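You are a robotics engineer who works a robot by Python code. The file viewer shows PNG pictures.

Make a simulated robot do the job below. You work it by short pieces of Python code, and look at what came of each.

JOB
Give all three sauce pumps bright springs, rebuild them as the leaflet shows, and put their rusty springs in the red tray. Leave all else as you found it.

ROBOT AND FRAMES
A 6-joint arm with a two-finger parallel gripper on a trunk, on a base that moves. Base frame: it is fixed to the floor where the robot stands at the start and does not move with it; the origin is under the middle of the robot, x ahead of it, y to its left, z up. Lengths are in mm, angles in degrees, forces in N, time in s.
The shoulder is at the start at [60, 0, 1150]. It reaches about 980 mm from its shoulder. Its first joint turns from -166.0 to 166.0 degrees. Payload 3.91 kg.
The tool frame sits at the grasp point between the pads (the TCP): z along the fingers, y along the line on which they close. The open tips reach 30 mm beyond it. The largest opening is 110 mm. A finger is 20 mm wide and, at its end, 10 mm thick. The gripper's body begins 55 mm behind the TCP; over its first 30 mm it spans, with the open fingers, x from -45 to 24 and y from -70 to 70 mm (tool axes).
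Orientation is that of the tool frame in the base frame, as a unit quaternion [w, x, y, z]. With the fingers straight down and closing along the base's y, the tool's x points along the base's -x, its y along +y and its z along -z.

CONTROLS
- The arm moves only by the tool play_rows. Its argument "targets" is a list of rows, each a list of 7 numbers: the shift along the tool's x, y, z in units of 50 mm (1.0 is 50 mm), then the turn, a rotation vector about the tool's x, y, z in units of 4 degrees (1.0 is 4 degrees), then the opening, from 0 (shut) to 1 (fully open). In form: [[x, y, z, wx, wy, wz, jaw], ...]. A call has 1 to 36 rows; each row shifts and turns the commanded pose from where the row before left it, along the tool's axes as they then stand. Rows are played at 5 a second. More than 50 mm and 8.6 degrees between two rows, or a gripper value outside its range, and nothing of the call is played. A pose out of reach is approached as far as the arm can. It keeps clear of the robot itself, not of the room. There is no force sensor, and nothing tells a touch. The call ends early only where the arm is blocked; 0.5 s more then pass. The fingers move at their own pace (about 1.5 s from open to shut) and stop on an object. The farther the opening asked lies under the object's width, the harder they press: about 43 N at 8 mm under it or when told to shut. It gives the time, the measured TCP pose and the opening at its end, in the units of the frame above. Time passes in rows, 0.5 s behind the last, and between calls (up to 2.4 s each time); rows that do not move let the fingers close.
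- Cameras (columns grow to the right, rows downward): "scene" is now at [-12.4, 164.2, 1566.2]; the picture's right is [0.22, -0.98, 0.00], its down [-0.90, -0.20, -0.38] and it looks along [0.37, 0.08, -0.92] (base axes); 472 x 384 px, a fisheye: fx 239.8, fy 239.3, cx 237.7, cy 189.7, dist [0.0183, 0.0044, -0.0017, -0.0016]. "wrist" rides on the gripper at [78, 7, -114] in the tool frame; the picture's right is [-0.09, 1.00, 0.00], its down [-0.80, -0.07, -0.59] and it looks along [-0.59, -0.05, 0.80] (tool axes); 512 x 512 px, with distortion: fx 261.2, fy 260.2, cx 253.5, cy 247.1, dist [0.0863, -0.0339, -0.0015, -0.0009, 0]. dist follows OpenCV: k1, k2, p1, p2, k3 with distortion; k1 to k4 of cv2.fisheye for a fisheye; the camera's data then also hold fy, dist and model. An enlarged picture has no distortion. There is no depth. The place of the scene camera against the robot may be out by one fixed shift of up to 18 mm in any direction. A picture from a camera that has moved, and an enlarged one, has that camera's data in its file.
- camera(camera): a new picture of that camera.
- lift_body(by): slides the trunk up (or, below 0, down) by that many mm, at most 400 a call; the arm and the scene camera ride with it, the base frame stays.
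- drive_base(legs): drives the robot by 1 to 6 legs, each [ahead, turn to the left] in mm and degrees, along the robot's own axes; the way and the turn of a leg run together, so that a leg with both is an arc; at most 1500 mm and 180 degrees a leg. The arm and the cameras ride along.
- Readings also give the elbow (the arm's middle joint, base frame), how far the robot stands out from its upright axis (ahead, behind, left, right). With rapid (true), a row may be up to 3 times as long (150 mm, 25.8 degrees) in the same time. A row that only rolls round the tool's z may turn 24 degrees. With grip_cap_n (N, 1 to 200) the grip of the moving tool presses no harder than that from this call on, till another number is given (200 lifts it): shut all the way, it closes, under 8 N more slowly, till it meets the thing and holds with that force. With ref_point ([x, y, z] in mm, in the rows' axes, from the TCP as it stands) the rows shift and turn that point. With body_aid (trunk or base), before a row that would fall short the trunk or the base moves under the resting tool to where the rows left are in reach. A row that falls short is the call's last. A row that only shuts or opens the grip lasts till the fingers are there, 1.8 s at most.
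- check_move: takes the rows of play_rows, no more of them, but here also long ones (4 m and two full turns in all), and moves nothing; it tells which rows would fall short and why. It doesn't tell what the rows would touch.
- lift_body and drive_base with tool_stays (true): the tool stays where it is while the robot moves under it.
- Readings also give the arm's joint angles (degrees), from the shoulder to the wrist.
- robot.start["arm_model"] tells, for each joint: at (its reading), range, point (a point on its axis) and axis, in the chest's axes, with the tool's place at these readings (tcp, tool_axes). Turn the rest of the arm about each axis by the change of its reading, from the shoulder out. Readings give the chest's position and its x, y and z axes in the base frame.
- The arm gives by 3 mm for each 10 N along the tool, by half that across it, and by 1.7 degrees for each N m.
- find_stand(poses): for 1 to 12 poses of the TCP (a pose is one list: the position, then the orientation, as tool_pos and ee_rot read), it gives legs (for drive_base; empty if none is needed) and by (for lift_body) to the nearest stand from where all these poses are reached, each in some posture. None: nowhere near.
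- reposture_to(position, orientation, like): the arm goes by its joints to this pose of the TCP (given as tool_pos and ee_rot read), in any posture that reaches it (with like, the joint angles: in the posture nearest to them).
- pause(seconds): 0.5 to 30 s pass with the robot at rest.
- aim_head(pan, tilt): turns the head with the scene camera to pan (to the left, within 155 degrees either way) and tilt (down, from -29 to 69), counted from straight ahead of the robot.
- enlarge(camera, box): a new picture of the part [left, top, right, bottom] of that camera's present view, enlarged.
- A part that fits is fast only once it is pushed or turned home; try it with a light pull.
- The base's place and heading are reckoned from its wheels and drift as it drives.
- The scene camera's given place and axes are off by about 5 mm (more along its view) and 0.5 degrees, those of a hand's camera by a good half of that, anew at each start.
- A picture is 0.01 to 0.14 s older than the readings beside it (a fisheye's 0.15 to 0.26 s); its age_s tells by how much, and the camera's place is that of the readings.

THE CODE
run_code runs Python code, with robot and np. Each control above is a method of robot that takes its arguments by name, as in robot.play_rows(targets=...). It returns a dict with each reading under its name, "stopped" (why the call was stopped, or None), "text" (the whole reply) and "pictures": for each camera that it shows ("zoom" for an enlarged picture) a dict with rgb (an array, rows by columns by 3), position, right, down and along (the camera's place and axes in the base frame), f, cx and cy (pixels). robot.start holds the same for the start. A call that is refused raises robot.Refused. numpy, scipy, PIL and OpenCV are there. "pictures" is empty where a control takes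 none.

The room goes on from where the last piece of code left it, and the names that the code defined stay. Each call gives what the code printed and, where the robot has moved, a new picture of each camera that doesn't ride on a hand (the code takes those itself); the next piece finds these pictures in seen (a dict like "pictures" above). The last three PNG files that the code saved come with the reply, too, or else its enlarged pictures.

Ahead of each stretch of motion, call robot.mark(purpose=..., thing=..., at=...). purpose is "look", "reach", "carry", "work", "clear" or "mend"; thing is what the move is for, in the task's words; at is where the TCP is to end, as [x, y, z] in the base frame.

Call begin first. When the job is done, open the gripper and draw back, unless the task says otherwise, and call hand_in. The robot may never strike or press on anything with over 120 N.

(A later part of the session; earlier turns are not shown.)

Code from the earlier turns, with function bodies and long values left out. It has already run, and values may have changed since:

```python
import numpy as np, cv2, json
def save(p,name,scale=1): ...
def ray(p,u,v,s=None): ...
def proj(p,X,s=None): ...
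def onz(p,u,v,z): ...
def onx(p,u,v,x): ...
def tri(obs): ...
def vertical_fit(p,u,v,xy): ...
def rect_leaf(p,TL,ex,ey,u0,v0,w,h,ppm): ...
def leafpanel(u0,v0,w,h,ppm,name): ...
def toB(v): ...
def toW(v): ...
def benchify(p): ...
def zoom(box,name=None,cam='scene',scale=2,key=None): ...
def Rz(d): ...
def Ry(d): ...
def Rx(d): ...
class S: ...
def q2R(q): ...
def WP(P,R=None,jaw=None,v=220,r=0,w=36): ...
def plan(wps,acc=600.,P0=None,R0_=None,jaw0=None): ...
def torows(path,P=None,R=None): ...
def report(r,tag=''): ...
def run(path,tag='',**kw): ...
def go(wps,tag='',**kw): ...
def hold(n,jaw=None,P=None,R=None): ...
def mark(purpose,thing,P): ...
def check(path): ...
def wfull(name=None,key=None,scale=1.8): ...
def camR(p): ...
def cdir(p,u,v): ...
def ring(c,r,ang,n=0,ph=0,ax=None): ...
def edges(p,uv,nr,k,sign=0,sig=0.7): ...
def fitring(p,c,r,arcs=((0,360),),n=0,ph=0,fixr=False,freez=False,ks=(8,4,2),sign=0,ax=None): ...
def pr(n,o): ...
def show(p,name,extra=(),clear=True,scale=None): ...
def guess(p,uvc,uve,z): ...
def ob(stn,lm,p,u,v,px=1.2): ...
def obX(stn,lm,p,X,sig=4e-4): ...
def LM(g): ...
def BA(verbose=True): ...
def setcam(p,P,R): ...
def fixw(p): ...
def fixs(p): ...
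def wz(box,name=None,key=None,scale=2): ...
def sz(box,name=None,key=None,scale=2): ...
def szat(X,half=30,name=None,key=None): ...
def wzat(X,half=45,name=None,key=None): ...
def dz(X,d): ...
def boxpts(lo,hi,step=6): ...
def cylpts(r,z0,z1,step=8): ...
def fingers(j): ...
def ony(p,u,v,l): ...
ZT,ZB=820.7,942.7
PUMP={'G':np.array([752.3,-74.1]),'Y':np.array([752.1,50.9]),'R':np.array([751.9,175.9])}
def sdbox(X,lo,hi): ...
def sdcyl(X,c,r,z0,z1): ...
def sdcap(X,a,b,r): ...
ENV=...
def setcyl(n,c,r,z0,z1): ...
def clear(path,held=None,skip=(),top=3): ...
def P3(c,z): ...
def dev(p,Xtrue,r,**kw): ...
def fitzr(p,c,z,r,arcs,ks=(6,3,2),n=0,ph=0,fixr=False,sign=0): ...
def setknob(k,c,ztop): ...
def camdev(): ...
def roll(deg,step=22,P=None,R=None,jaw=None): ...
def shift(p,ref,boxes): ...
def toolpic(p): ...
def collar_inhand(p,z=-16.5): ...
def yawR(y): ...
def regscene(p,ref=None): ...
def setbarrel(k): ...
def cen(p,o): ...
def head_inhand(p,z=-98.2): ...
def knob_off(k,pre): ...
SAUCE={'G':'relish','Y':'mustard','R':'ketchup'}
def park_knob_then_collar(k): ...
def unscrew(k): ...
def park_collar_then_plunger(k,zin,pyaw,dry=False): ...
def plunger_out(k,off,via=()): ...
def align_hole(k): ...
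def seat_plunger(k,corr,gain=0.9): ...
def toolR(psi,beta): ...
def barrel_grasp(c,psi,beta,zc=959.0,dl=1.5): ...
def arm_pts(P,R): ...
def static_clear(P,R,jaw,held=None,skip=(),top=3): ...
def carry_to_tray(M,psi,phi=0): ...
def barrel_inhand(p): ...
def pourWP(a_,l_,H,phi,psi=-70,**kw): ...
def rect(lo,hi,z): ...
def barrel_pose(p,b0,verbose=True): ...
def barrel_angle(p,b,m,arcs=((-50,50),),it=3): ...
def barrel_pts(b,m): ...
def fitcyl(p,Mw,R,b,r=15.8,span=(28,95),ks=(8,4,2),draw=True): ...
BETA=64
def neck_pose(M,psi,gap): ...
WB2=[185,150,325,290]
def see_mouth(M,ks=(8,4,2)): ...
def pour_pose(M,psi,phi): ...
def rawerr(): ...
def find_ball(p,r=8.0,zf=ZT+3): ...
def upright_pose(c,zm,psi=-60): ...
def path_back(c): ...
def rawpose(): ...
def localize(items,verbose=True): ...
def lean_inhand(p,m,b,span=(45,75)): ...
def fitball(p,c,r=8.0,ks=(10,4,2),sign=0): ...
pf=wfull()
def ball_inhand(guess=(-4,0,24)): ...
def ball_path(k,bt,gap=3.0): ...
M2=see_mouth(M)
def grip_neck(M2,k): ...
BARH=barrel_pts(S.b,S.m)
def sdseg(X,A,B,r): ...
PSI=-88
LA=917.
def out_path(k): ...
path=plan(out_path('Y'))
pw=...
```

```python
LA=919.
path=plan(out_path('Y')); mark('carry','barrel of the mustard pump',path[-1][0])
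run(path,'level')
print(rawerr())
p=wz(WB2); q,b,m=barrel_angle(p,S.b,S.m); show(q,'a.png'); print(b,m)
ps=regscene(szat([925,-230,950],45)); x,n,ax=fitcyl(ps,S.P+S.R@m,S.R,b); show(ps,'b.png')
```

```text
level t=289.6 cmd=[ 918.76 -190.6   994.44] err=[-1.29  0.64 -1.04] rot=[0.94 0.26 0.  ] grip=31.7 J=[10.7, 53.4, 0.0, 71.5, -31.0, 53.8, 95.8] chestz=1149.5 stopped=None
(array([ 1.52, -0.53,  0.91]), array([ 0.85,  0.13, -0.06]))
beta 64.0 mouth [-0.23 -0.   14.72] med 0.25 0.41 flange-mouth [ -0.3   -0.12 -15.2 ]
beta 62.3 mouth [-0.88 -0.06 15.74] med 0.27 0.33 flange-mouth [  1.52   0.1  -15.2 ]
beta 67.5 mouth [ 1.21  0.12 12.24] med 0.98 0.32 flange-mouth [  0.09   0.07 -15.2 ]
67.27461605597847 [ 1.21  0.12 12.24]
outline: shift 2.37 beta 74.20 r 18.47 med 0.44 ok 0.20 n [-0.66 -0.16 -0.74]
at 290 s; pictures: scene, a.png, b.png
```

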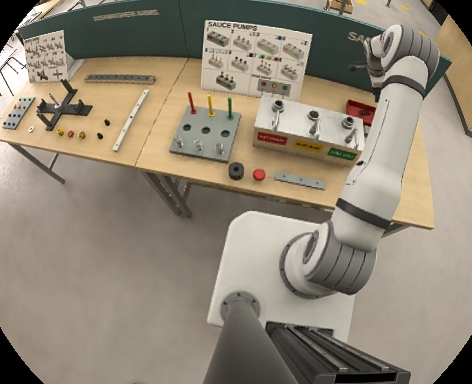

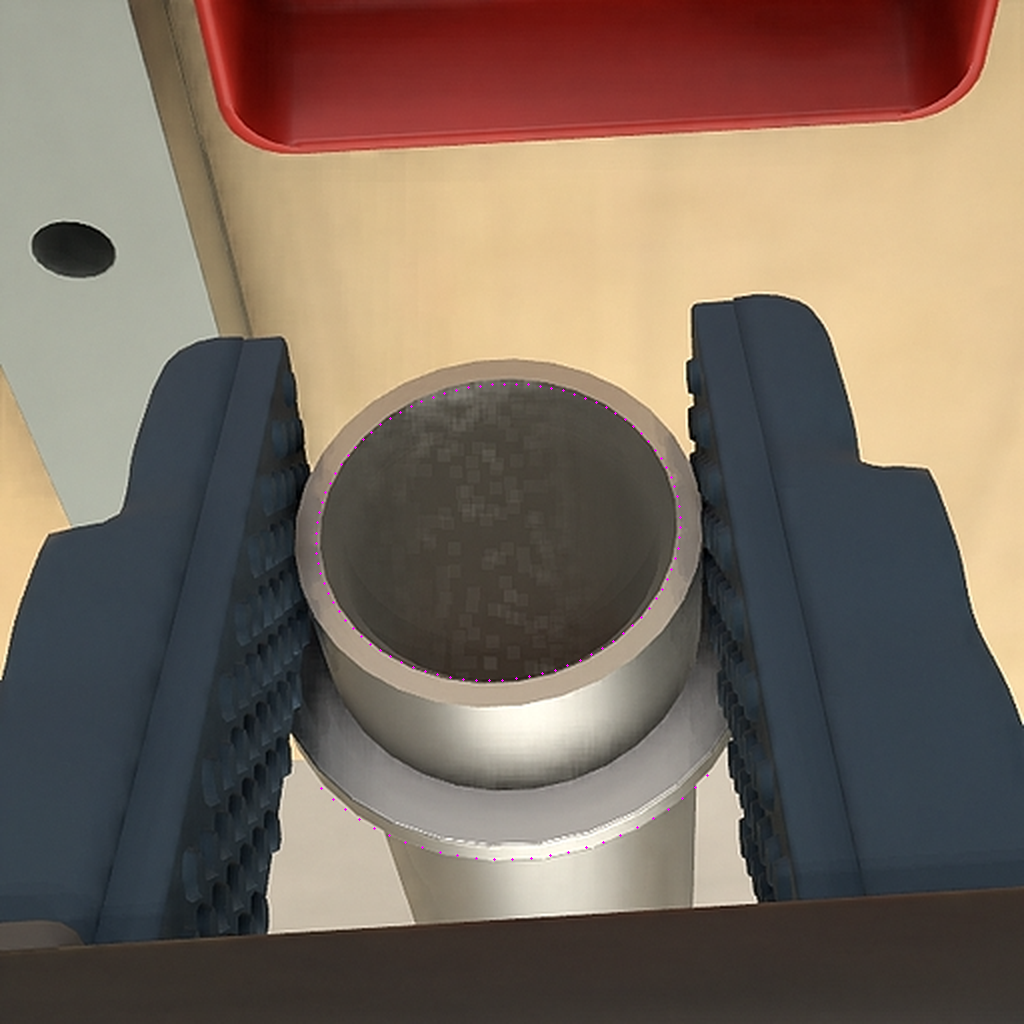

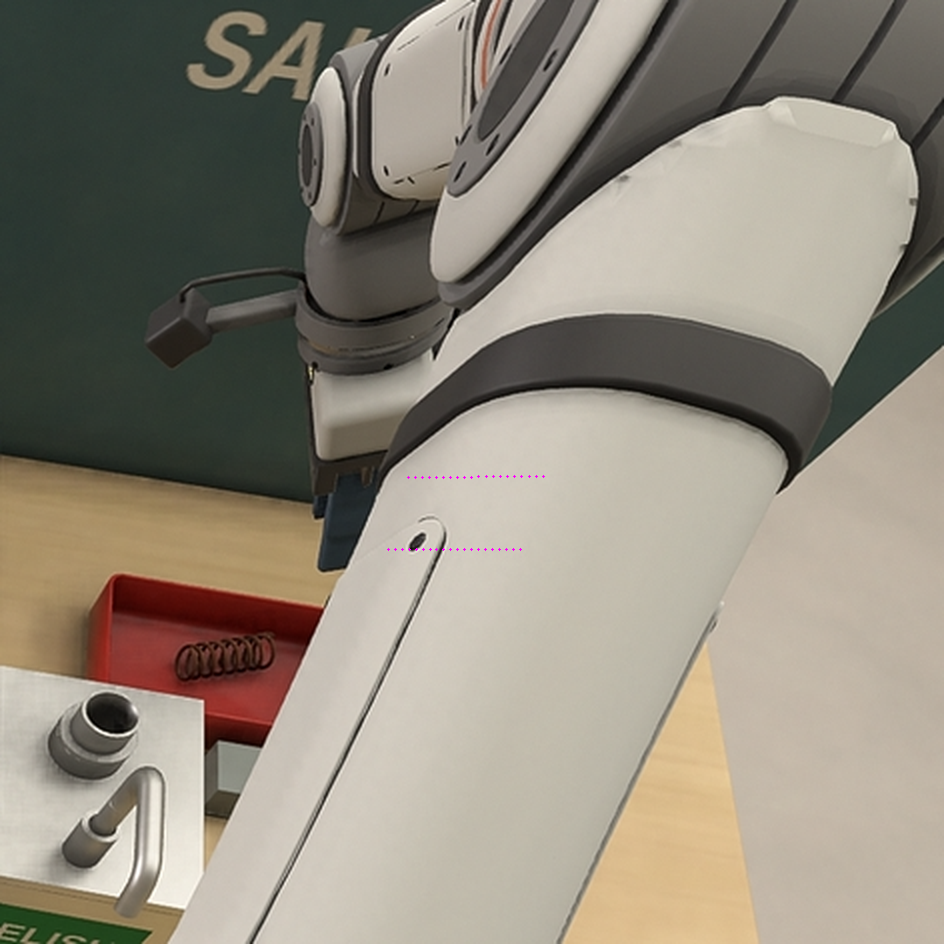

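```python
S.b=61.8; S.m=np.array([-0.85,-0.05,15.7]); BARH=barrel_pts(S.b,S.m)
path=plan([pourWP(LA,-212.5,68,0,psi=PSI,r=15,v=130),pourWP(LA,-232.5,47,22,psi=PSI,v=60,w=18)])
clear(path,held=(BARH,31.5),top=4)
mark('work','rusty spring of the mustard pump',path[-1][0])
run(path,'tip22')
print(rawerr()); wfull('a.png');
```

```text
rows 11 clear: [(('fing', 'tray'), np.float64(8.9), 10), (('held', 'tray'), np.float64(9.4), 10), (('fing', 'old1'), np.float64(10.6), 10), (('held', 'old1'), np.float64(25.3), 10)]
tip22 t=292.4 cmd=[ 918.61 -219.9   877.1 ] err=[ 0.51  2.25 -2.4 ] rot=[ 0.13  0.31 -0.01] grip=31.7 J=[7.3, 68.9, 0.0, 69.8, -66.1, 55.9, 127.5] chestz=1149.5 stopped=None
(array([ 0.57,  0.84, -0.75]), array([0.17, 0.38, 0.05]))
at 293 s; pictures: scene, a.png
```

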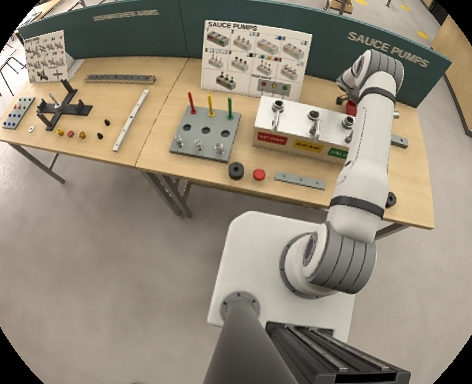

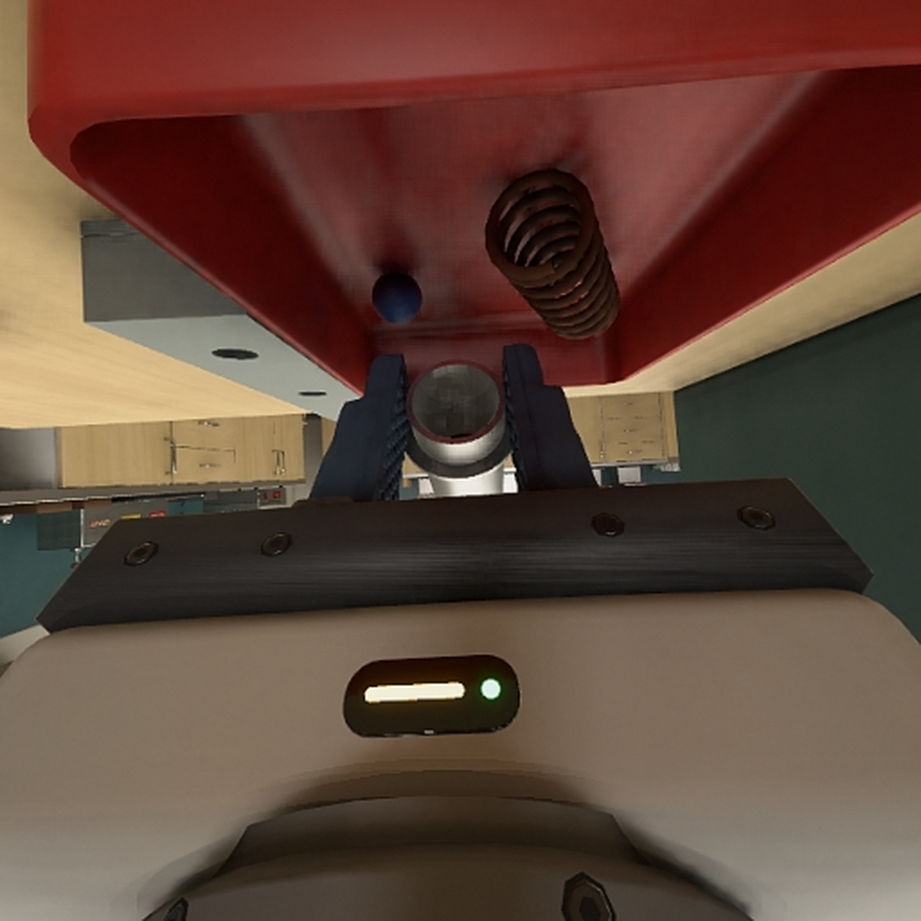

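```python
p=wz([156,70,356,270]); fb=find_ball(p); print(fb); show(p,'a.png')
```

```text
[(array([168., 264.]), np.int32(1730), array([ 900.1 , -254.62,  831.7 ]))]
at 293 s; pictures: a.png
```

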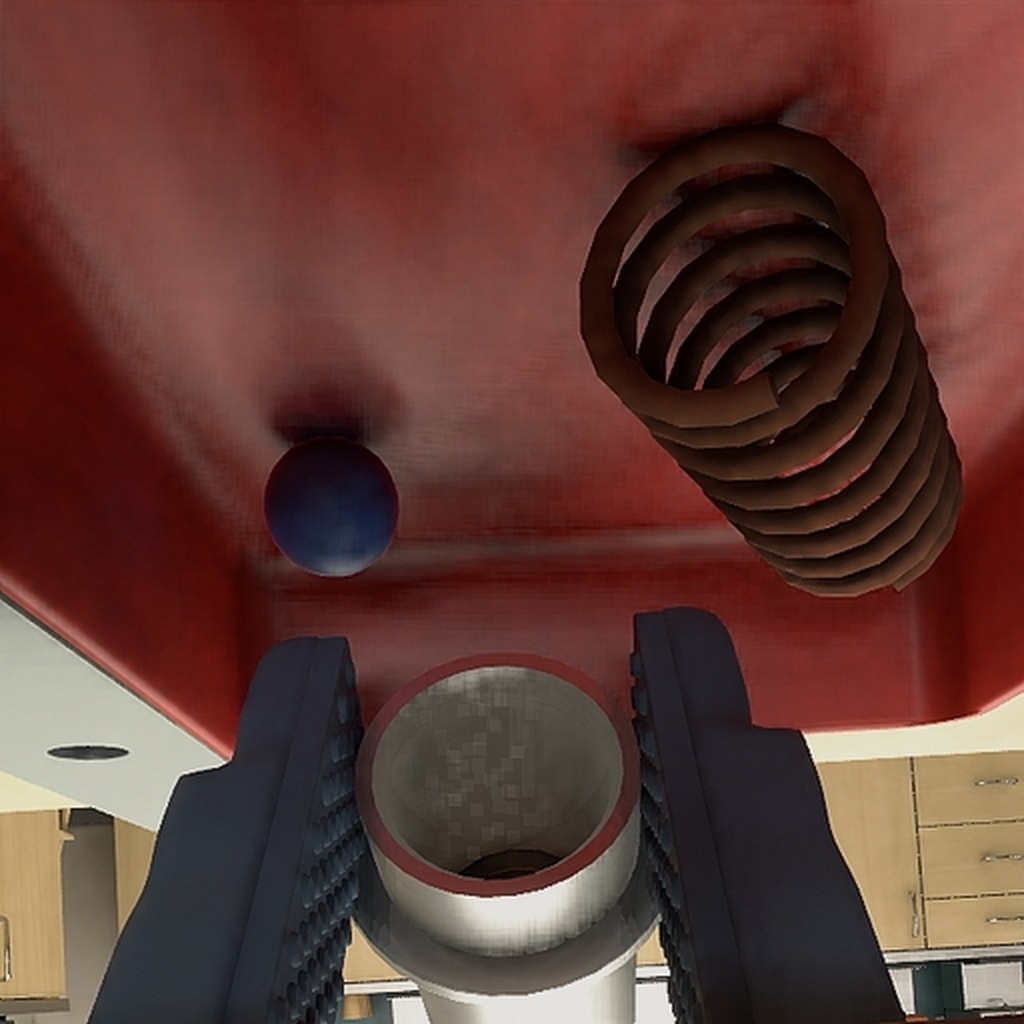

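```python
p=wz([156,70,356,270]); print(find_ball(p))
path=plan([pourWP(LA,-234.5,42,33,psi=PSI,w=16,v=60)])
clear(path,held=(BARH,31.5),top=4)
run(path,'tip33')
print(rawerr()); p=wz([156,70,356,270]); print(find_ball(p)); show(p,'a.png')
```

```text
[(array([168., 264.]), np.int32(1800), array([ 900.1 , -254.44,  831.7 ])), (array([163., 338.]), np.int32(162), array([ 886.59, -335.49,  831.7 ])), (array([134., 359.]), np.int32(361), array([ 868.72, -370.92,  831.7 ]))]
rows 4 clear: [(('fing', 'tray'), np.float64(2.9), 3), (('held', 'tray'), np.float64(8.5), 1), (('fing', 'old1'), np.float64(9.9), 3), (('cam', 'table'), np.float64(12.9), 3)]
tip33 t=294.5 cmd=[ 918.56 -220.34  869.52] err=[-1.57  2.14 -1.92] rot=[ 0.13  0.16 -0.04] grip=31.7 J=[5.4, 72.9, 0.0, 68.1, -75.7, 63.5, 135.6] chestz=1149.5 stopped=None
(array([0.37, 0.5 , 1.35]), array([0.23, 0.09, 0.01]))
[]
at 294 s; pictures: scene, a.png
```

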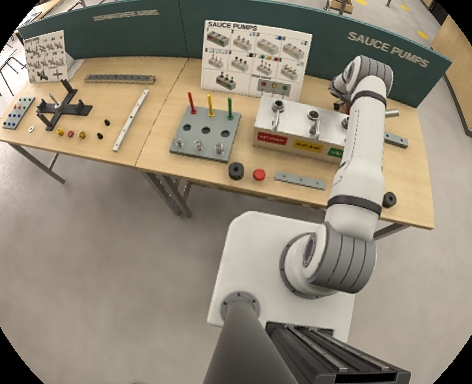

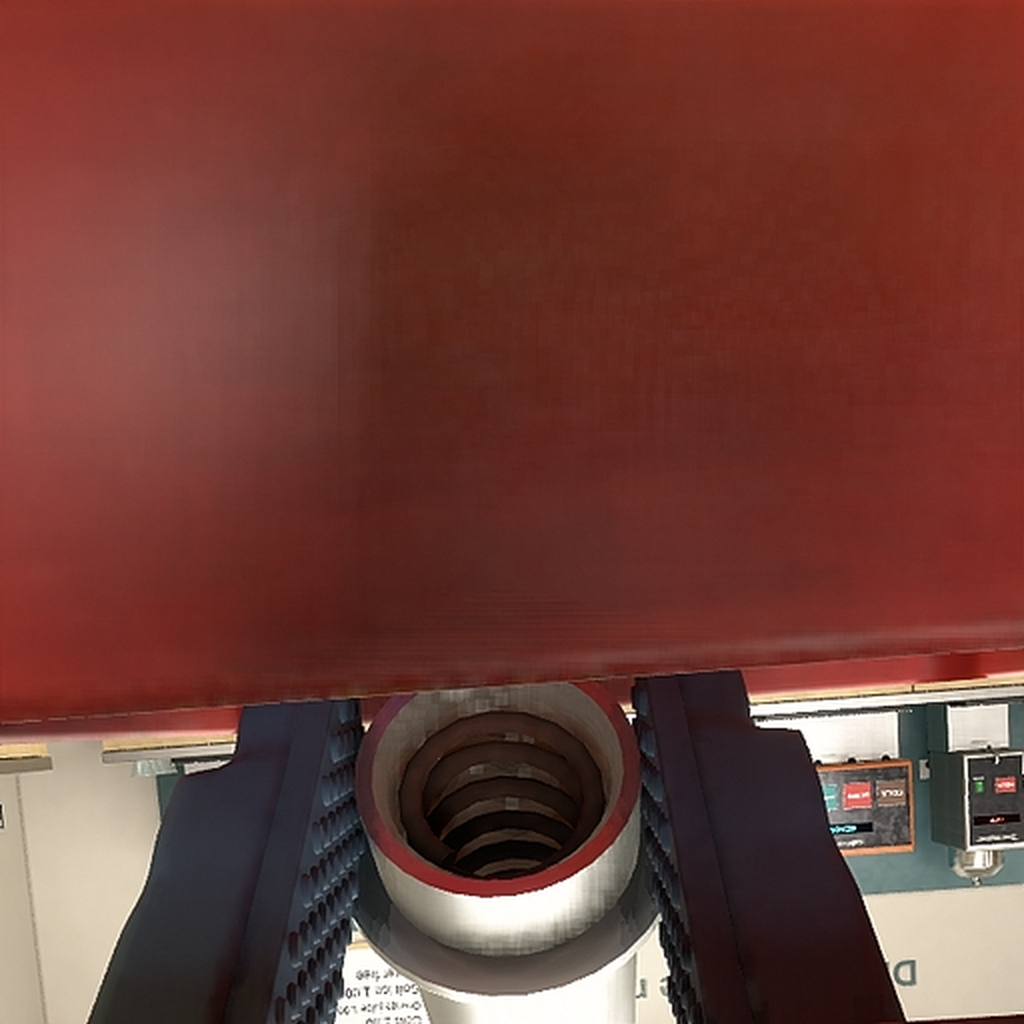

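```python
p=wz([196,160,316,280]); show(p,'a.png')
```

```text
at 294 s; pictures: a.png
```

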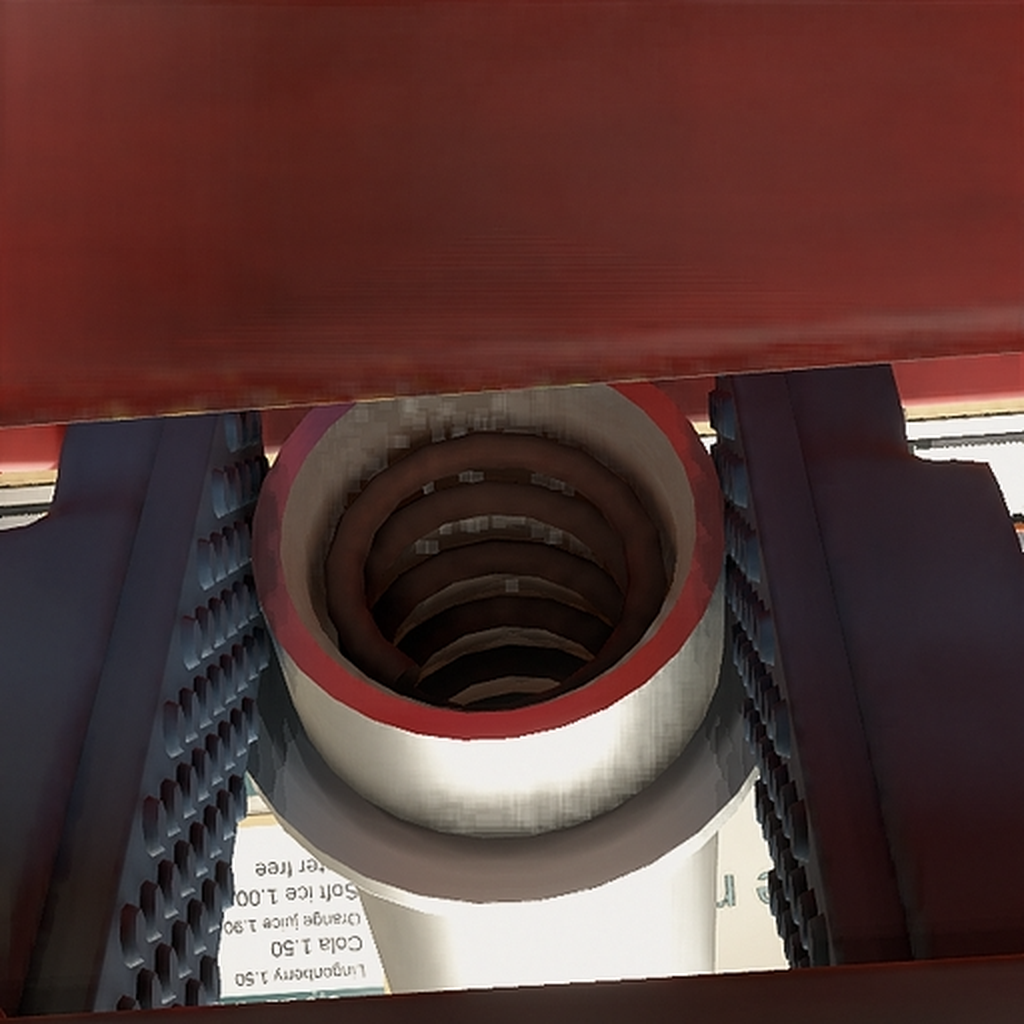

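```python
for c_ in [(-242,56,38),(-246,56,38),(-244,58,39)]:
    w=pourWP(LA+.5,*c_,psi=PSI); print(c_,static_clear(w['P'],w['R'],31.5,held=BARH,top=4))
path=plan([pourWP(LA+.5,-244,58,39,psi=PSI,w=18,v=70)])
d=clear(path,held=(BARH,31.5),top=5); check(path)
run(path,'tip39')
p=wz([176,140,336,300]); show(p,'a.png')
```

```text
(-242, 56, 38) ([(9.7, 'fing', 'tray'), (11.9, 'cam', 'table'), (12.8, 'held', 'tray'), (23.5, 'fing', 'old1')], 682, 68)
(-246, 56, 38) ([(9.7, 'fing', 'tray'), (11.9, 'cam', 'table'), (12.8, 'held', 'tray'), (20.2, 'cam', 'tray')], 682, 68)
(-244, 58, 39) ([(9.9, 'fing', 'tray'), (10.9, 'cam', 'table'), (15.3, 'held', 'tray'), (21.5, 'cam', 'tray')], 682, 69)
rows 3 clear: [(('fing', 'tray'), np.float64(5.2), 0), (('held', 'tray'), np.float64(10.6), 1), (('cam', 'table'), np.float64(10.9), 2), (('fing', 'old1'), np.float64(12.3), 0), (('body', 'tray'), np.float64(18.5), 0)]
3 every row is in reach
tip39 t=295.4 cmd=[ 919.03 -229.2   884.  ] err=[-0.99  1.35 -3.1 ] rot=[0.06 0.29 0.  ] grip=31.7 J=[5.3, 73.7, 0.0, 67.5, -80.2, 68.0, 137.5] chestz=1149.5 stopped=None
at 295 s; pictures: scene, a.png
```

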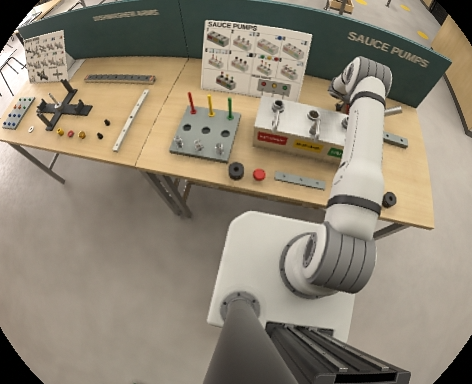

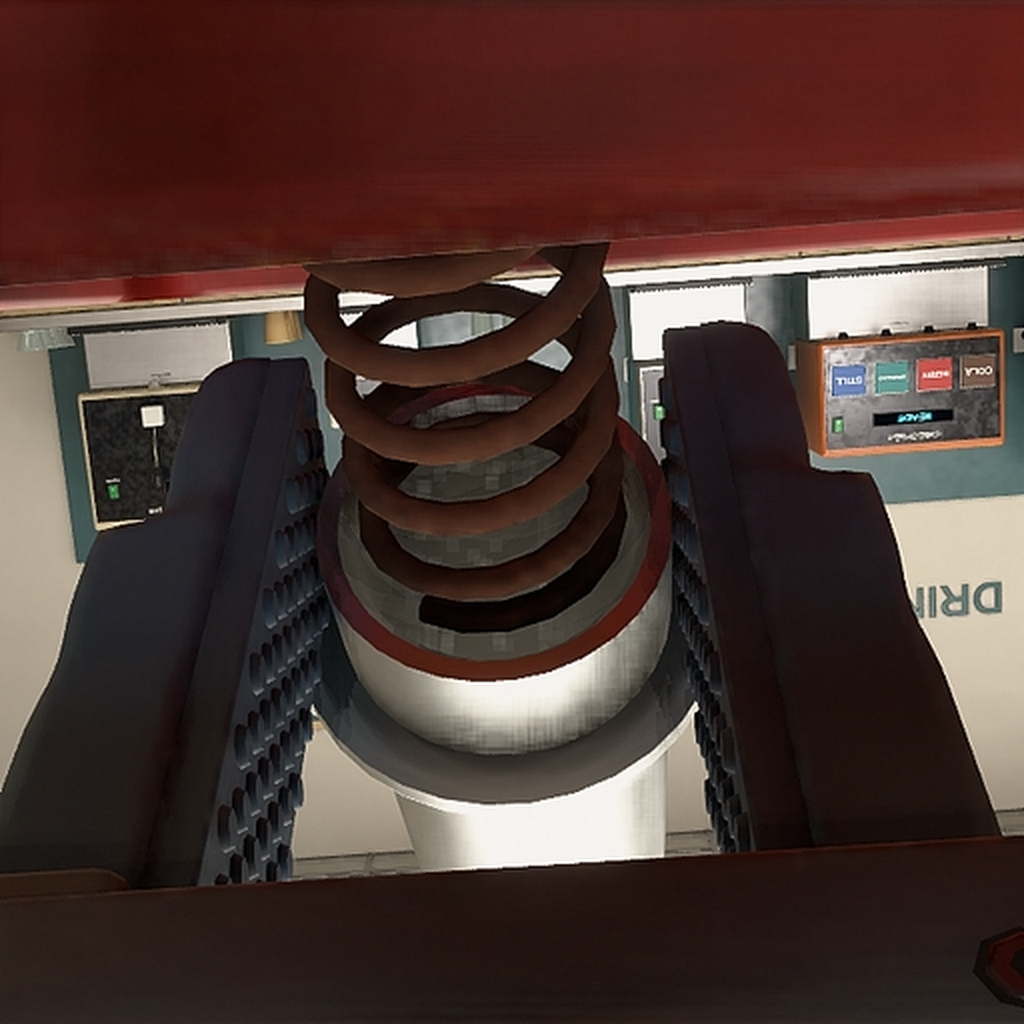

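```python
path=plan([pourWP(LA+.5,-255,67,37,psi=PSI,w=18,v=50,r=4),pourWP(LA+.5,-252,95,24,psi=PSI,w=24,v=80)])
d=clear(path,held=(BARH,31.5),top=5)
assert d>6
run(path,'drawback')
p=wfull('a.png'); p=wz([156,40,356,240]); print(find_ball(p)); show(p,'b.png')
```

```text
rows 5 clear: [(('fing', 'tray'), np.float64(10.1), 0), (('cam', 'tray'), np.float64(13.0), 1), (('cam', 'table'), np.float64(15.8), 0), (('held', 'tray'), np.float64(16.6), 0), (('body', 'tray'), np.float64(29.0), 0)]
drawback t=297.1 cmd=[ 919.1  -239.08  924.65] err=[-1.11  0.89 -1.35] rot=[0.35 0.24 0.06] grip=31.7 J=[8.5, 64.3, 0.0, 71.7, -67.0, 57.3, 125.3] chestz=1149.5 stopped=None
[(array([127.,  84.]), np.int32(3224), array([ 898.43, -249.06,  831.7 ]))]
at 297 s; pictures: scene, a.png, b.png
```

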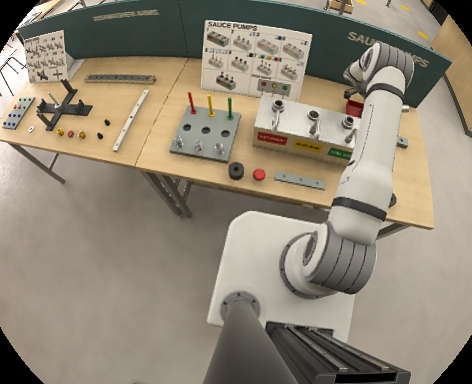

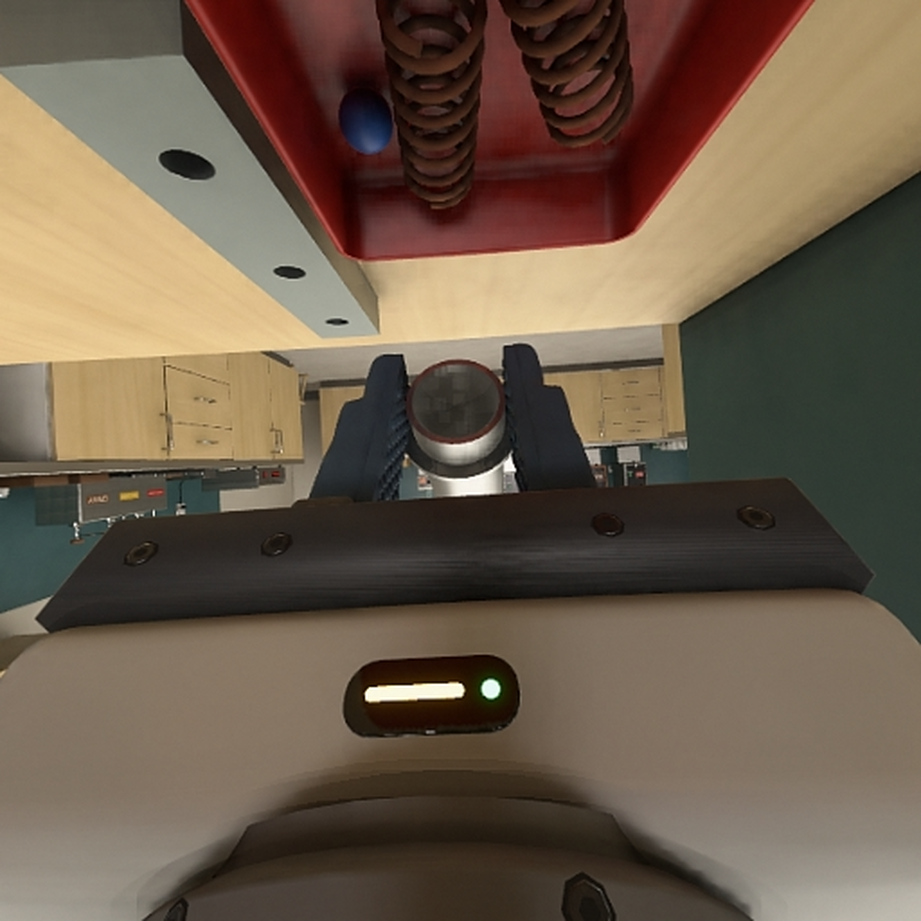

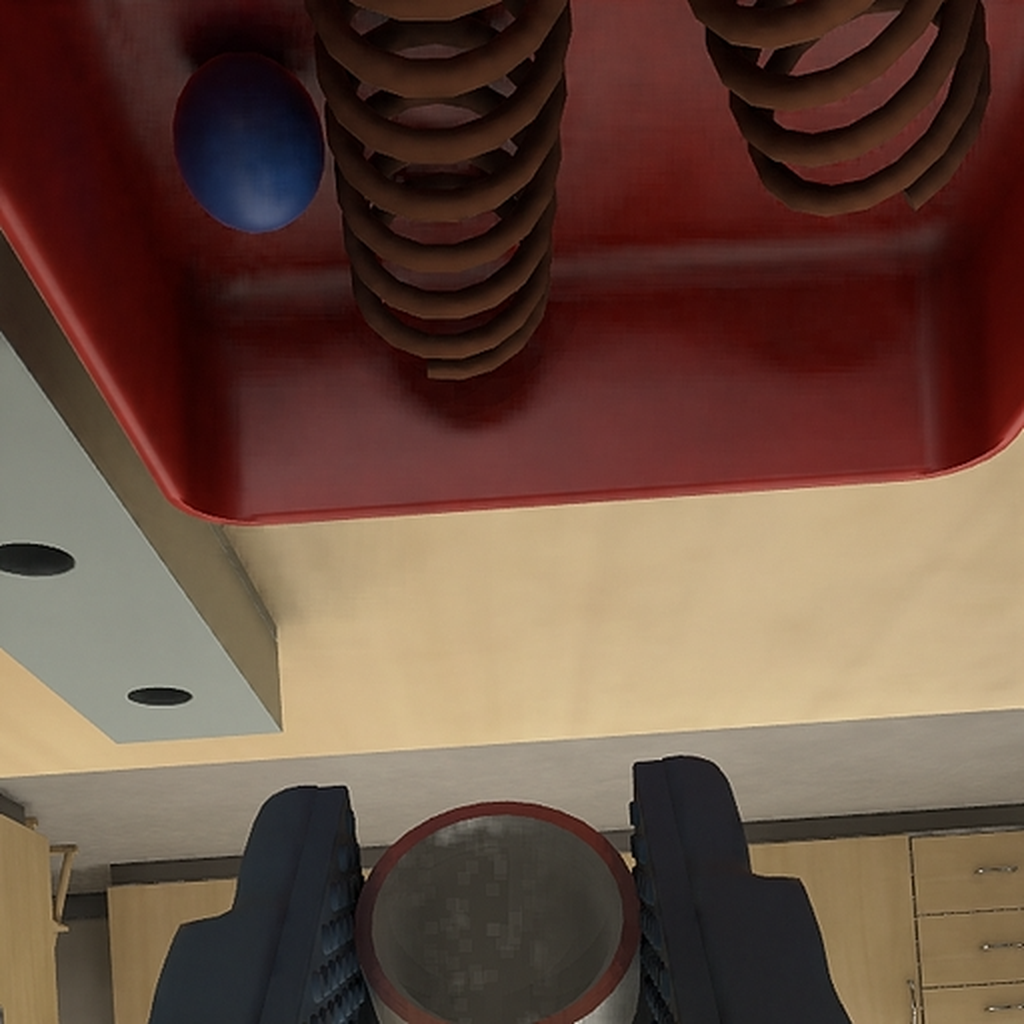

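```python
p=wz(WB2)
def angle2(p,b,m):
    for i in range(3):
        q=dict(p); q['draw']=[]; Rr=toolR(0,b); q['position']=Rr@S.cp; q['right'],q['down'],q['along']=(Rr@S.cr).T
        o=fitring(q,Rr@m,13.8,sign=0,ks=(5,3,2),fixr=True,freez=True); m=Rr.T@o['c']
        f=fitring(q,o['c']-[0,0,15.2],20.5,arcs=((-50,50),),ks=(3,2),fixr=True); d=f['c']-o['c']
        db=np.degrees((d[0]-0.15)/15.2); print('beta %.1f'%b,'mouth',m,'med %.2f %.2f'%(o['rms'],f['rms']),'flange-mouth',d); b+=db*.7
    return q,b,m
q,b,m=angle2(p,62.4,S.m); show(q,'a.png')
S.b=62.4; BARH=barrel_pts(S.b,S.m)
def path_back(c):
    Pu,Ru=upright_pose(c,954+120+9)
    return plan([WP([905,-195,1010],toolR(-84,-18),r=45,w=33),WP([838,c[1]*.45-110,1105],toolR(-72,30),r=70,w=33),WP(Pu+[7,-11,30],toolR(-60,S.b-1.5),r=20,w=33),WP(Pu,Ru,v=70)])
path=path_back(PUMP['Y']); clear(path,held=(BARH,31.5),top=5); check(path)
for P,R,j in path: print(P,static_clear(P,R,31.5,held=BARH,top=2))
```

```text
beta 62.4 mouth [-0.73 -0.03 15.46] med 0.26 0.25 flange-mouth [  0.33  -0.04 -15.2 ]
beta 62.9 mouth [-0.59 -0.01 15.28] med 0.24 0.22 flange-mouth [  0.25  -0.03 -15.2 ]
beta 63.1 mouth [-0.5  -0.01 15.15] med 0.21 0.27 flange-mouth [  0.19  -0.03 -15.2 ]
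rows 21 clear: [(('held', 'bossY'), np.float64(9.0), 20), (('held', 'box'), np.float64(20.3), 20), (('held', 'barrelG'), np.float64(33.2), 15), (('held', 'spoutY'), np.float64(43.1), 20), (('fing', 'tray'), np.float64(45.3), 0)]
21 every row is in reach
[ 917.61 -234.43  933.65] ([(49.3, 'fing', 'tray'), (52.0, 'held', 'tray')], 665, 58)
[ 914.94 -226.08  949.82] ([(63.7, 'fing', 'tray'), (65.2, 'body', 'box')], 660, 56)
[ 912.24 -217.64  966.16] ([(77.1, 'body', 'box'), (78.6, 'held', 'tray')], 657, 55)
[ 909.54 -209.2   982.5 ] ([(91.3, 'body', 'box'), (92.0, 'held', 'tray')], 657, 55)
[ 906.45 -200.39  998.61] ([(104.4, 'held', 'tray'), (104.5, 'fing', 'box')], 658, 56)
[ 901.09 -189.4  1013.39] ([(98.6, 'fing', 'box'), (105.2, 'held', 'tray')], 658, 58)
[ 893.22 -176.03 1026.7 ] ([(91.5, 'fing', 'box'), (102.3, 'held', 'tray')], 657, 61)
[ 884.28 -161.63 1039.38] ([(88.8, 'fing', 'box'), (99.2, 'held', 'box')], 657, 65)
[ 875.34 -147.22 1052.06] ([(92.6, 'fing', 'box'), (95.8, 'held', 'box')], 657, 69)
[ 866.39 -132.82 1064.74] ([(93.4, 'held', 'box'), (99.9, 'fing', 'box')], 657, 73)
[ 857.45 -118.42 1077.42] ([(82.9, 'held', 'box'), (103.5, 'fing', 'barrelG')], 658, 78)
[ 848.11 -103.39 1089.4 ] ([(67.8, 'held', 'box'), (103.3, 'held', 'barrelG')], 658, 82)
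[ 837.4   -86.2  1098.99] ([(53.3, 'held', 'box'), (86.3, 'held', 'barrelG')], 656, 87)
[ 825.3   -66.79 1106.13] ([(45.5, 'held', 'box'), (63.8, 'held', 'barrelG')], 652, 91)
[ 811.79  -45.17 1110.81] ([(40.0, 'held', 'box'), (40.9, 'held', 'barrelG')], 646, 94)
[ 797.43  -22.21 1114.02] ([(33.2, 'held', 'barrelG'), (40.0, 'held', 'box')], 638, 98)
[ 783.07    0.75 1117.21] ([(43.5, 'held', 'box'), (45.8, 'held', 'bossY')], 629, 101)
[ 769.92   21.79 1118.8 ] ([(35.3, 'held', 'bossY'), (46.6, 'held', 'box')], 621, 104)
[ 764.72   30.06 1112.32] ([(29.6, 'held', 'bossY'), (40.9, 'held', 'box')], 616, 104)
[ 761.36   35.36 1101.54] ([(19.2, 'held', 'bossY'), (30.5, 'held', 'box')], 612, 103)
[ 758.9    39.22 1091.03] ([(9.0, 'held', 'bossY'), (20.3, 'held', 'box')], 608, 102)
at 297 s; pictures: scene, a.png
```

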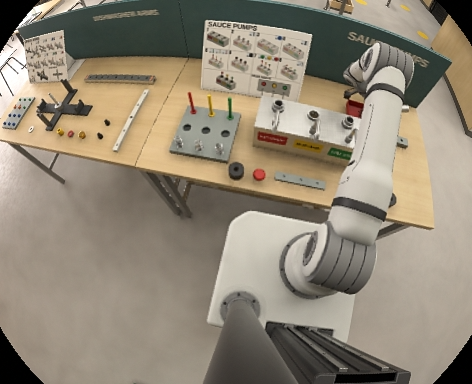

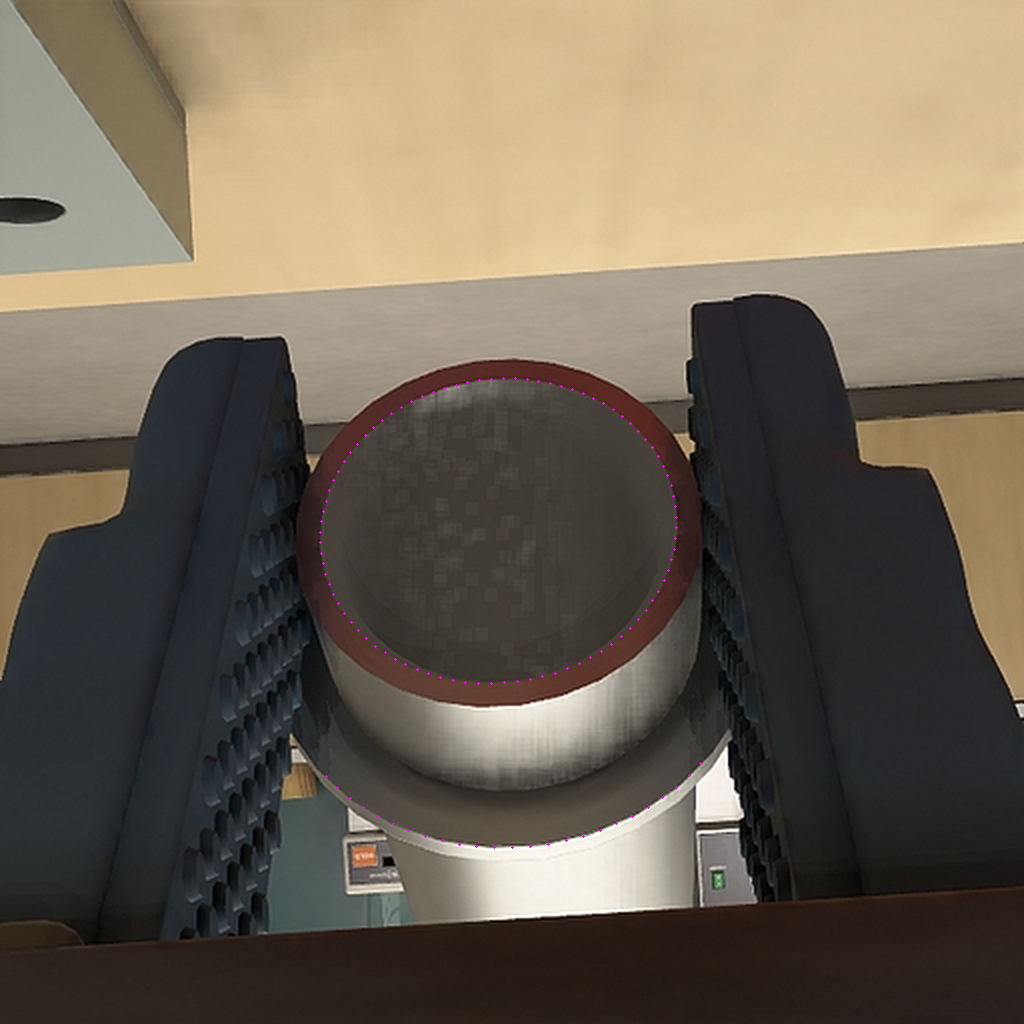

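```python
S.b=62.8; S.m=np.array([-0.6,0,15.4]); BARH=barrel_pts(S.b,S.m)
path=path_back(PUMP['Y']); mark('carry','barrel of the mustard pump',upright_pose(PUMP['Y'],972.7)[0])
run(path,'overSeat')
print(rawerr()); wfull('a.png')
print({k:np.round(v,1) for k,v in S.L.items()})
```

```text
overSeat t=301.8 cmd=[ 758.81   39.28 1090.57] err=[ 0.11  3.51 -0.97] rot=[-0.03  0.18  0.02] grip=31.7 J=[13.1, 45.0, 0.0, 87.6, 41.0, 97.9, 32.9] chestz=1149.5 stopped=None
(array([ 0.44,  2.68, -1.24]), array([-0.04,  0.05,  0.01]))
{'boxFR': array([ 658.2, -138.6,  942.7]), 'boxFRb': array([ 658.2, -138.6,  820.7]), 'boxFL': array([657.3, 240.6, 942.7]), 'boxFLb': array([657.3, 240.6, 820.7]), 'boxBR': array([ 802. , -138.3,  942.7]), 'boxBRb': array([ 802. , -138.3,  820.7]), 'boxBL': array([801. , 240.9, 942.7]), 'boxBLb': array([801. , 240.9, 820.7]), 'colG': array([752.5, -74.1, 979.3]), 'knobG': array([ 752. ,  -74.1, 1061.2]), 'colY': array([752.2,  50.9, 979.3]), 'knobY': array([ 751.9,   50.7, 1061.2]), 'colR': array([751.9, 175.9, 979.3]), 'knobR': array([ 752.1,  175.7, 1061.2]), 'stripR': array([557.6,  -9.1, 829.3]), 'blkR': array([ 847.3, -383.1,  845.7]), 'midR': array([677.2, 346.3, 841.9]), 'backR': array([757.2, 346.5, 841.9]), 'stripM': array([557.5,  50.9, 829.3]), 'blkM': array([ 847.2, -308.1,  845.7]), 'midM': array([677. , 421.4, 841.9]), 'backM': array([757.1, 421.5, 841.9]), 'stripL': array([557.4, 110.9, 829.3]), 'blkL': array([ 847.1, -233.1,  845.7]), 'midL': array([676.9, 496.4, 841.9]), 'backL': array([756.9, 496.5, 841.9]), 'blkFR': array([ 827.8, -417.6,  845.7]), 'blkFRb': array([ 827.8, -417.6,  820.7]), 'blkFL': array([ 827.5, -198.7,  845.7]), 'blkFLb': array([ 827.5, -198.7,  820.7]), 'blkBR': array([ 867. , -417.5,  845.7]), 'blkBRb': array([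 867. , -417.5,  820.7]), 'blkBL': array([ 866.6, -198.6,  845.7]), 'blkBLb': array([ 866.6, -198.6,  820.7]), 'plFR': array([567.2, 311. , 841.9]), 'plFRb': array([567.2, 311. , 820.7]), 'plFL': array([566.8, 530.6, 841.9]), 'plFLb': array([566.8, 530.6, 820.7]), 'plBR': array([786.7, 311.4, 841.9]), 'plBRb': array([786.7, 311.4, 820.7]), 'plBL': array([786.3, 531. , 841.9]), 'plBLb': array([786.3, 531. , 820.7])}
at 302 s; pictures: scene, a.png
```

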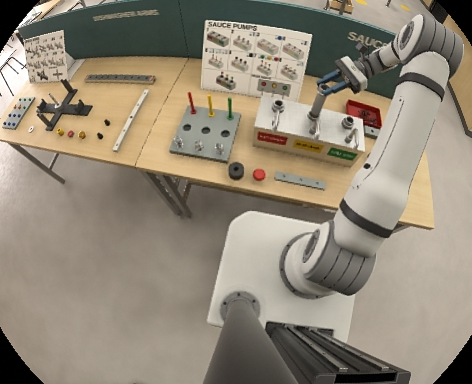

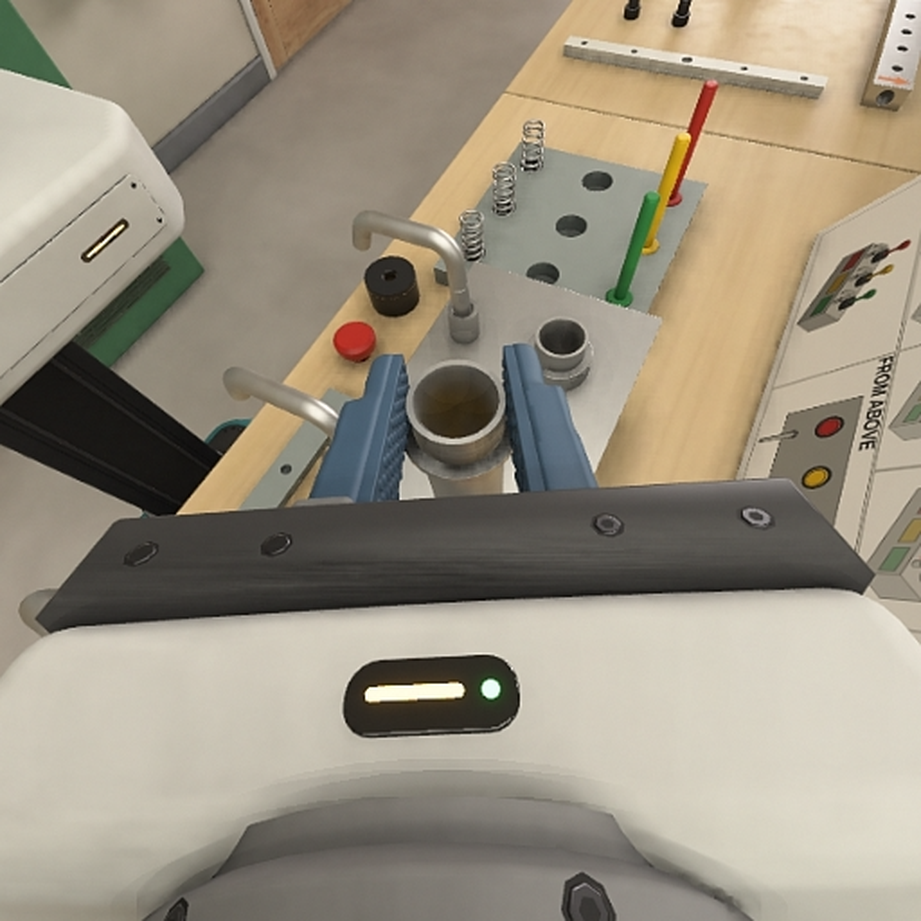

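```python
P0,R0x=rawpose()
for n_ in ('midM','midL'):
    p=wzat(S.L[n_],36); setcam(p,P0+R0x@S.cp,R0x@S.cr); o=fitring(p,S.L[n_],14,ks=(16,6,2),sign=1); pr(n_,o)
RMID=o['r']
Pr,Rr_=localize([(P3(PUMP['R'],972.7),13.8,{}),(S.L['midM'],RMID,{}),(S.L['midL'],RMID,{})])
p=wz(WB2); q,lean=lean_inhand(p,S.m,S.b,span=(40,62)); show(q,'b.png')
def aim_barrel(c,Pr,Rr_,lean=0):
    Mw=Pr+Rr_@S.m; ps=regscene(szat(P3(c,1010),36)); print('reg',ps['reg'])
    x,n,ax=fitcyl(ps,Mw,Rr_,S.b)
    Bc=Mw-117.5*ax+n*x[0]; d=Bc-ps['position']; th=np.degrees(np.arctan2(-d[1],-d[0]))
    o=fitring(ps,Bc,15.2,arcs=((th-70,th+70),),fixr=True,ks=(6,3,2)); pr('bottom ring',o)
    so=fitring(ps,P3(c,954),16.85,arcs=((th-65,th+65),),fixr=True,ks=(6,3,2),sign=1); pr('seat',so)
    show(ps,'a.png'); print('mouth',Mw,'axis',ax,'bottom by outline',Bc); return Mw,ax,Bc,o['c'],so['c'],x
res_=aim_barrel(PUMP['Y'],Pr,Rr_)
```

```text
midM [676.6  422.43 841.86] r=16.77 ph=0.0 med=0.22 ok=1.00
midL [676.48 497.5  841.86] r=16.76 ph=0.0 med=0.23 ok=1.00
 lm [751.9 175.9 972.7] [-0.78  1.85  0.  ] med 0.53 ok 1.00
 lm [677.05 421.35 841.86] [-0.45  1.09  0.  ] med 0.24 ok 1.00
 lm [676.92 496.37 841.86] [-0.44  1.14  0.  ] med 0.24 ok 1.00
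real-cmd [ 0.36  2.8  -1.4 ] [-0.07  0.1   0.01] (raw [ 0.21  3.05 -1.11] ) n 2
lean 0.09 r 16.45 med 0.41 ok 0.72
reg (array([-0.35,  1.65]), 5)
outline: shift -2.85 beta 63.41 r 15.93 med 0.03 ok 1.00 n [ 0.22  0.98 -0.01]
bottom ring [756.2   48.96 964.13] r=15.20 ph=0.0 med=0.05 ok=0.96
seat [752.56  50.83 954.  ] r=16.85 ph=0.0 med=0.22 ok=1.00
mouth [ 752.44   53.69 1081.59] axis [-0.    0.01  1.  ] bottom by outline [752.23  49.7  964.13]
at 302 s; pictures: b.png, a.png
```

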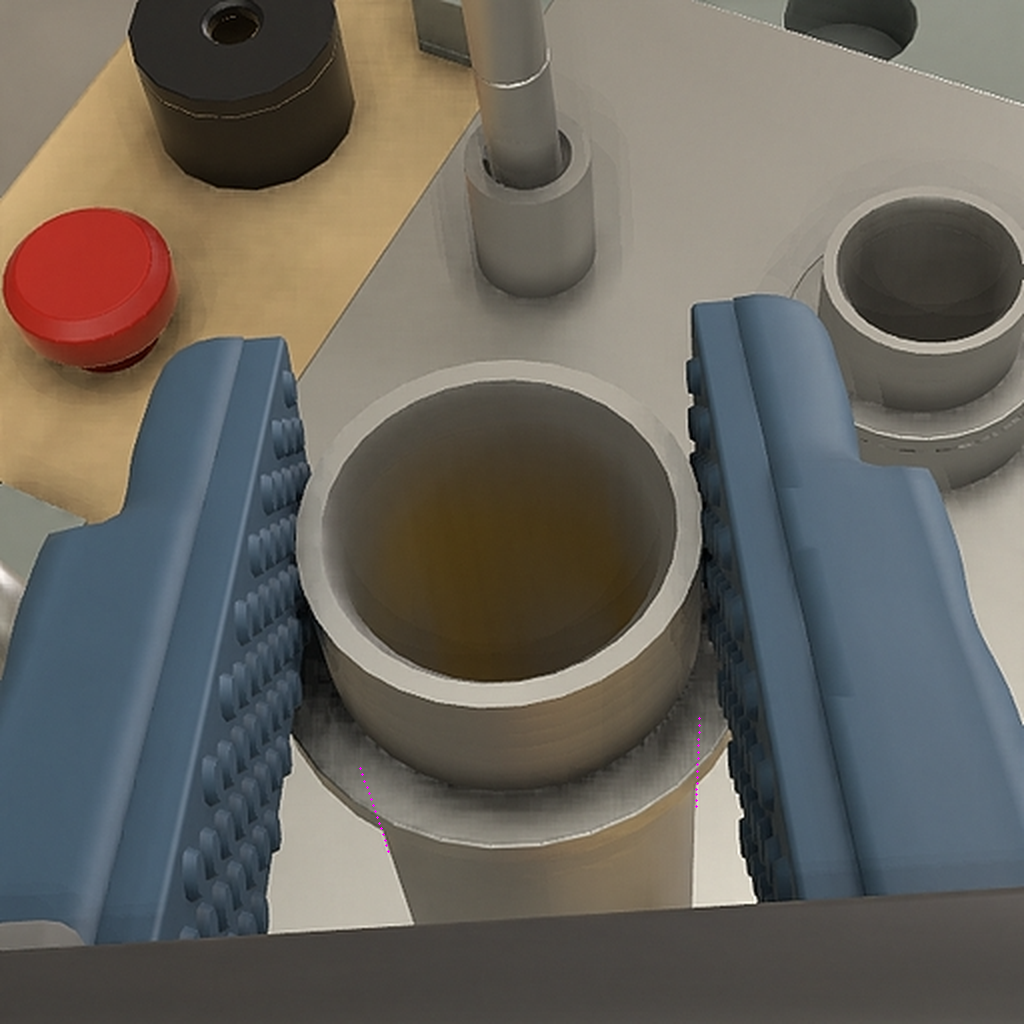

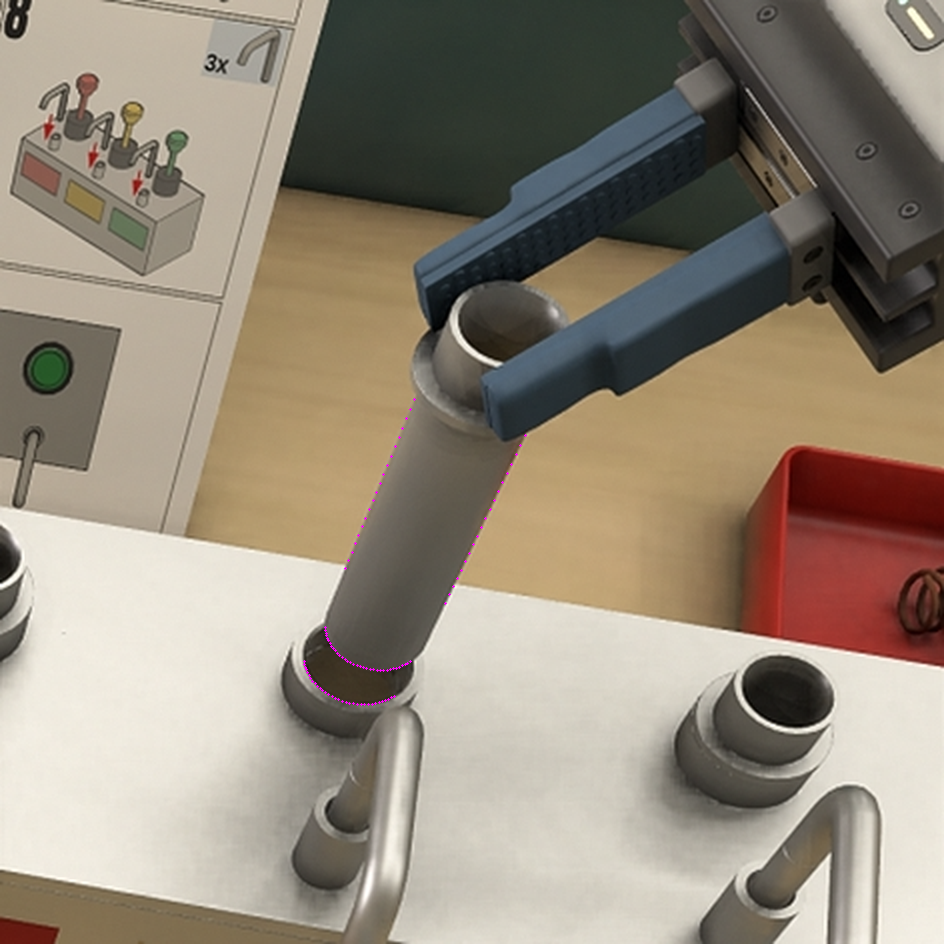

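```python
report(robot.pause(seconds=0.5),'pause')
Pr,Rr_=localize([(P3(PUMP['R'],972.7),13.8,{}),(S.L['midM'],RMID,{}),(S.L['midL'],RMID,{})])
res_=aim_barrel(PUMP['Y'],Pr,Rr_)
```

```text
pause t=302.3 cmd=[ 758.81   39.28 1090.57] err=[ 0.27  3.13 -0.67] rot=[-0.07  0.09 -0.01] grip=31.7 J=[13.1, 45.0, 0.0, 87.6, 41.0, 97.9, 33.0] chestz=1149.5 stopped=None
 lm [751.9 175.9 972.7] [-0.65  1.95  0.  ] med 0.51 ok 0.99
 lm [677.05 421.35 841.86] [-0.3   1.19  0.  ] med 0.24 ok 1.00
 lm [676.92 496.37 841.86] [-0.29  1.27  0.  ] med 0.23 ok 1.00
real-cmd [ 0.48  2.39 -1.11] [-0.11  0.04 -0.01] (raw [ 0.43  2.68 -0.79] ) n 2
reg (array([0.4 , 1.95]), 4)
outline: shift -1.16 beta 63.47 r 15.97 med 0.03 ok 0.99 n [ 0.22  0.98 -0.01]
bottom ring [753.53  50.76 964.4 ] r=15.20 ph=0.0 med=0.22 ok=0.99
seat [752.61  51.12 954.  ] r=16.85 ph=0.0 med=0.25 ok=1.00
mouth [ 752.58   53.28 1081.87] axis [-0.01  0.01  1.  ] bottom by outline [752.94  50.73 964.4 ]
at 302 s; pictures: scene, a.png
```

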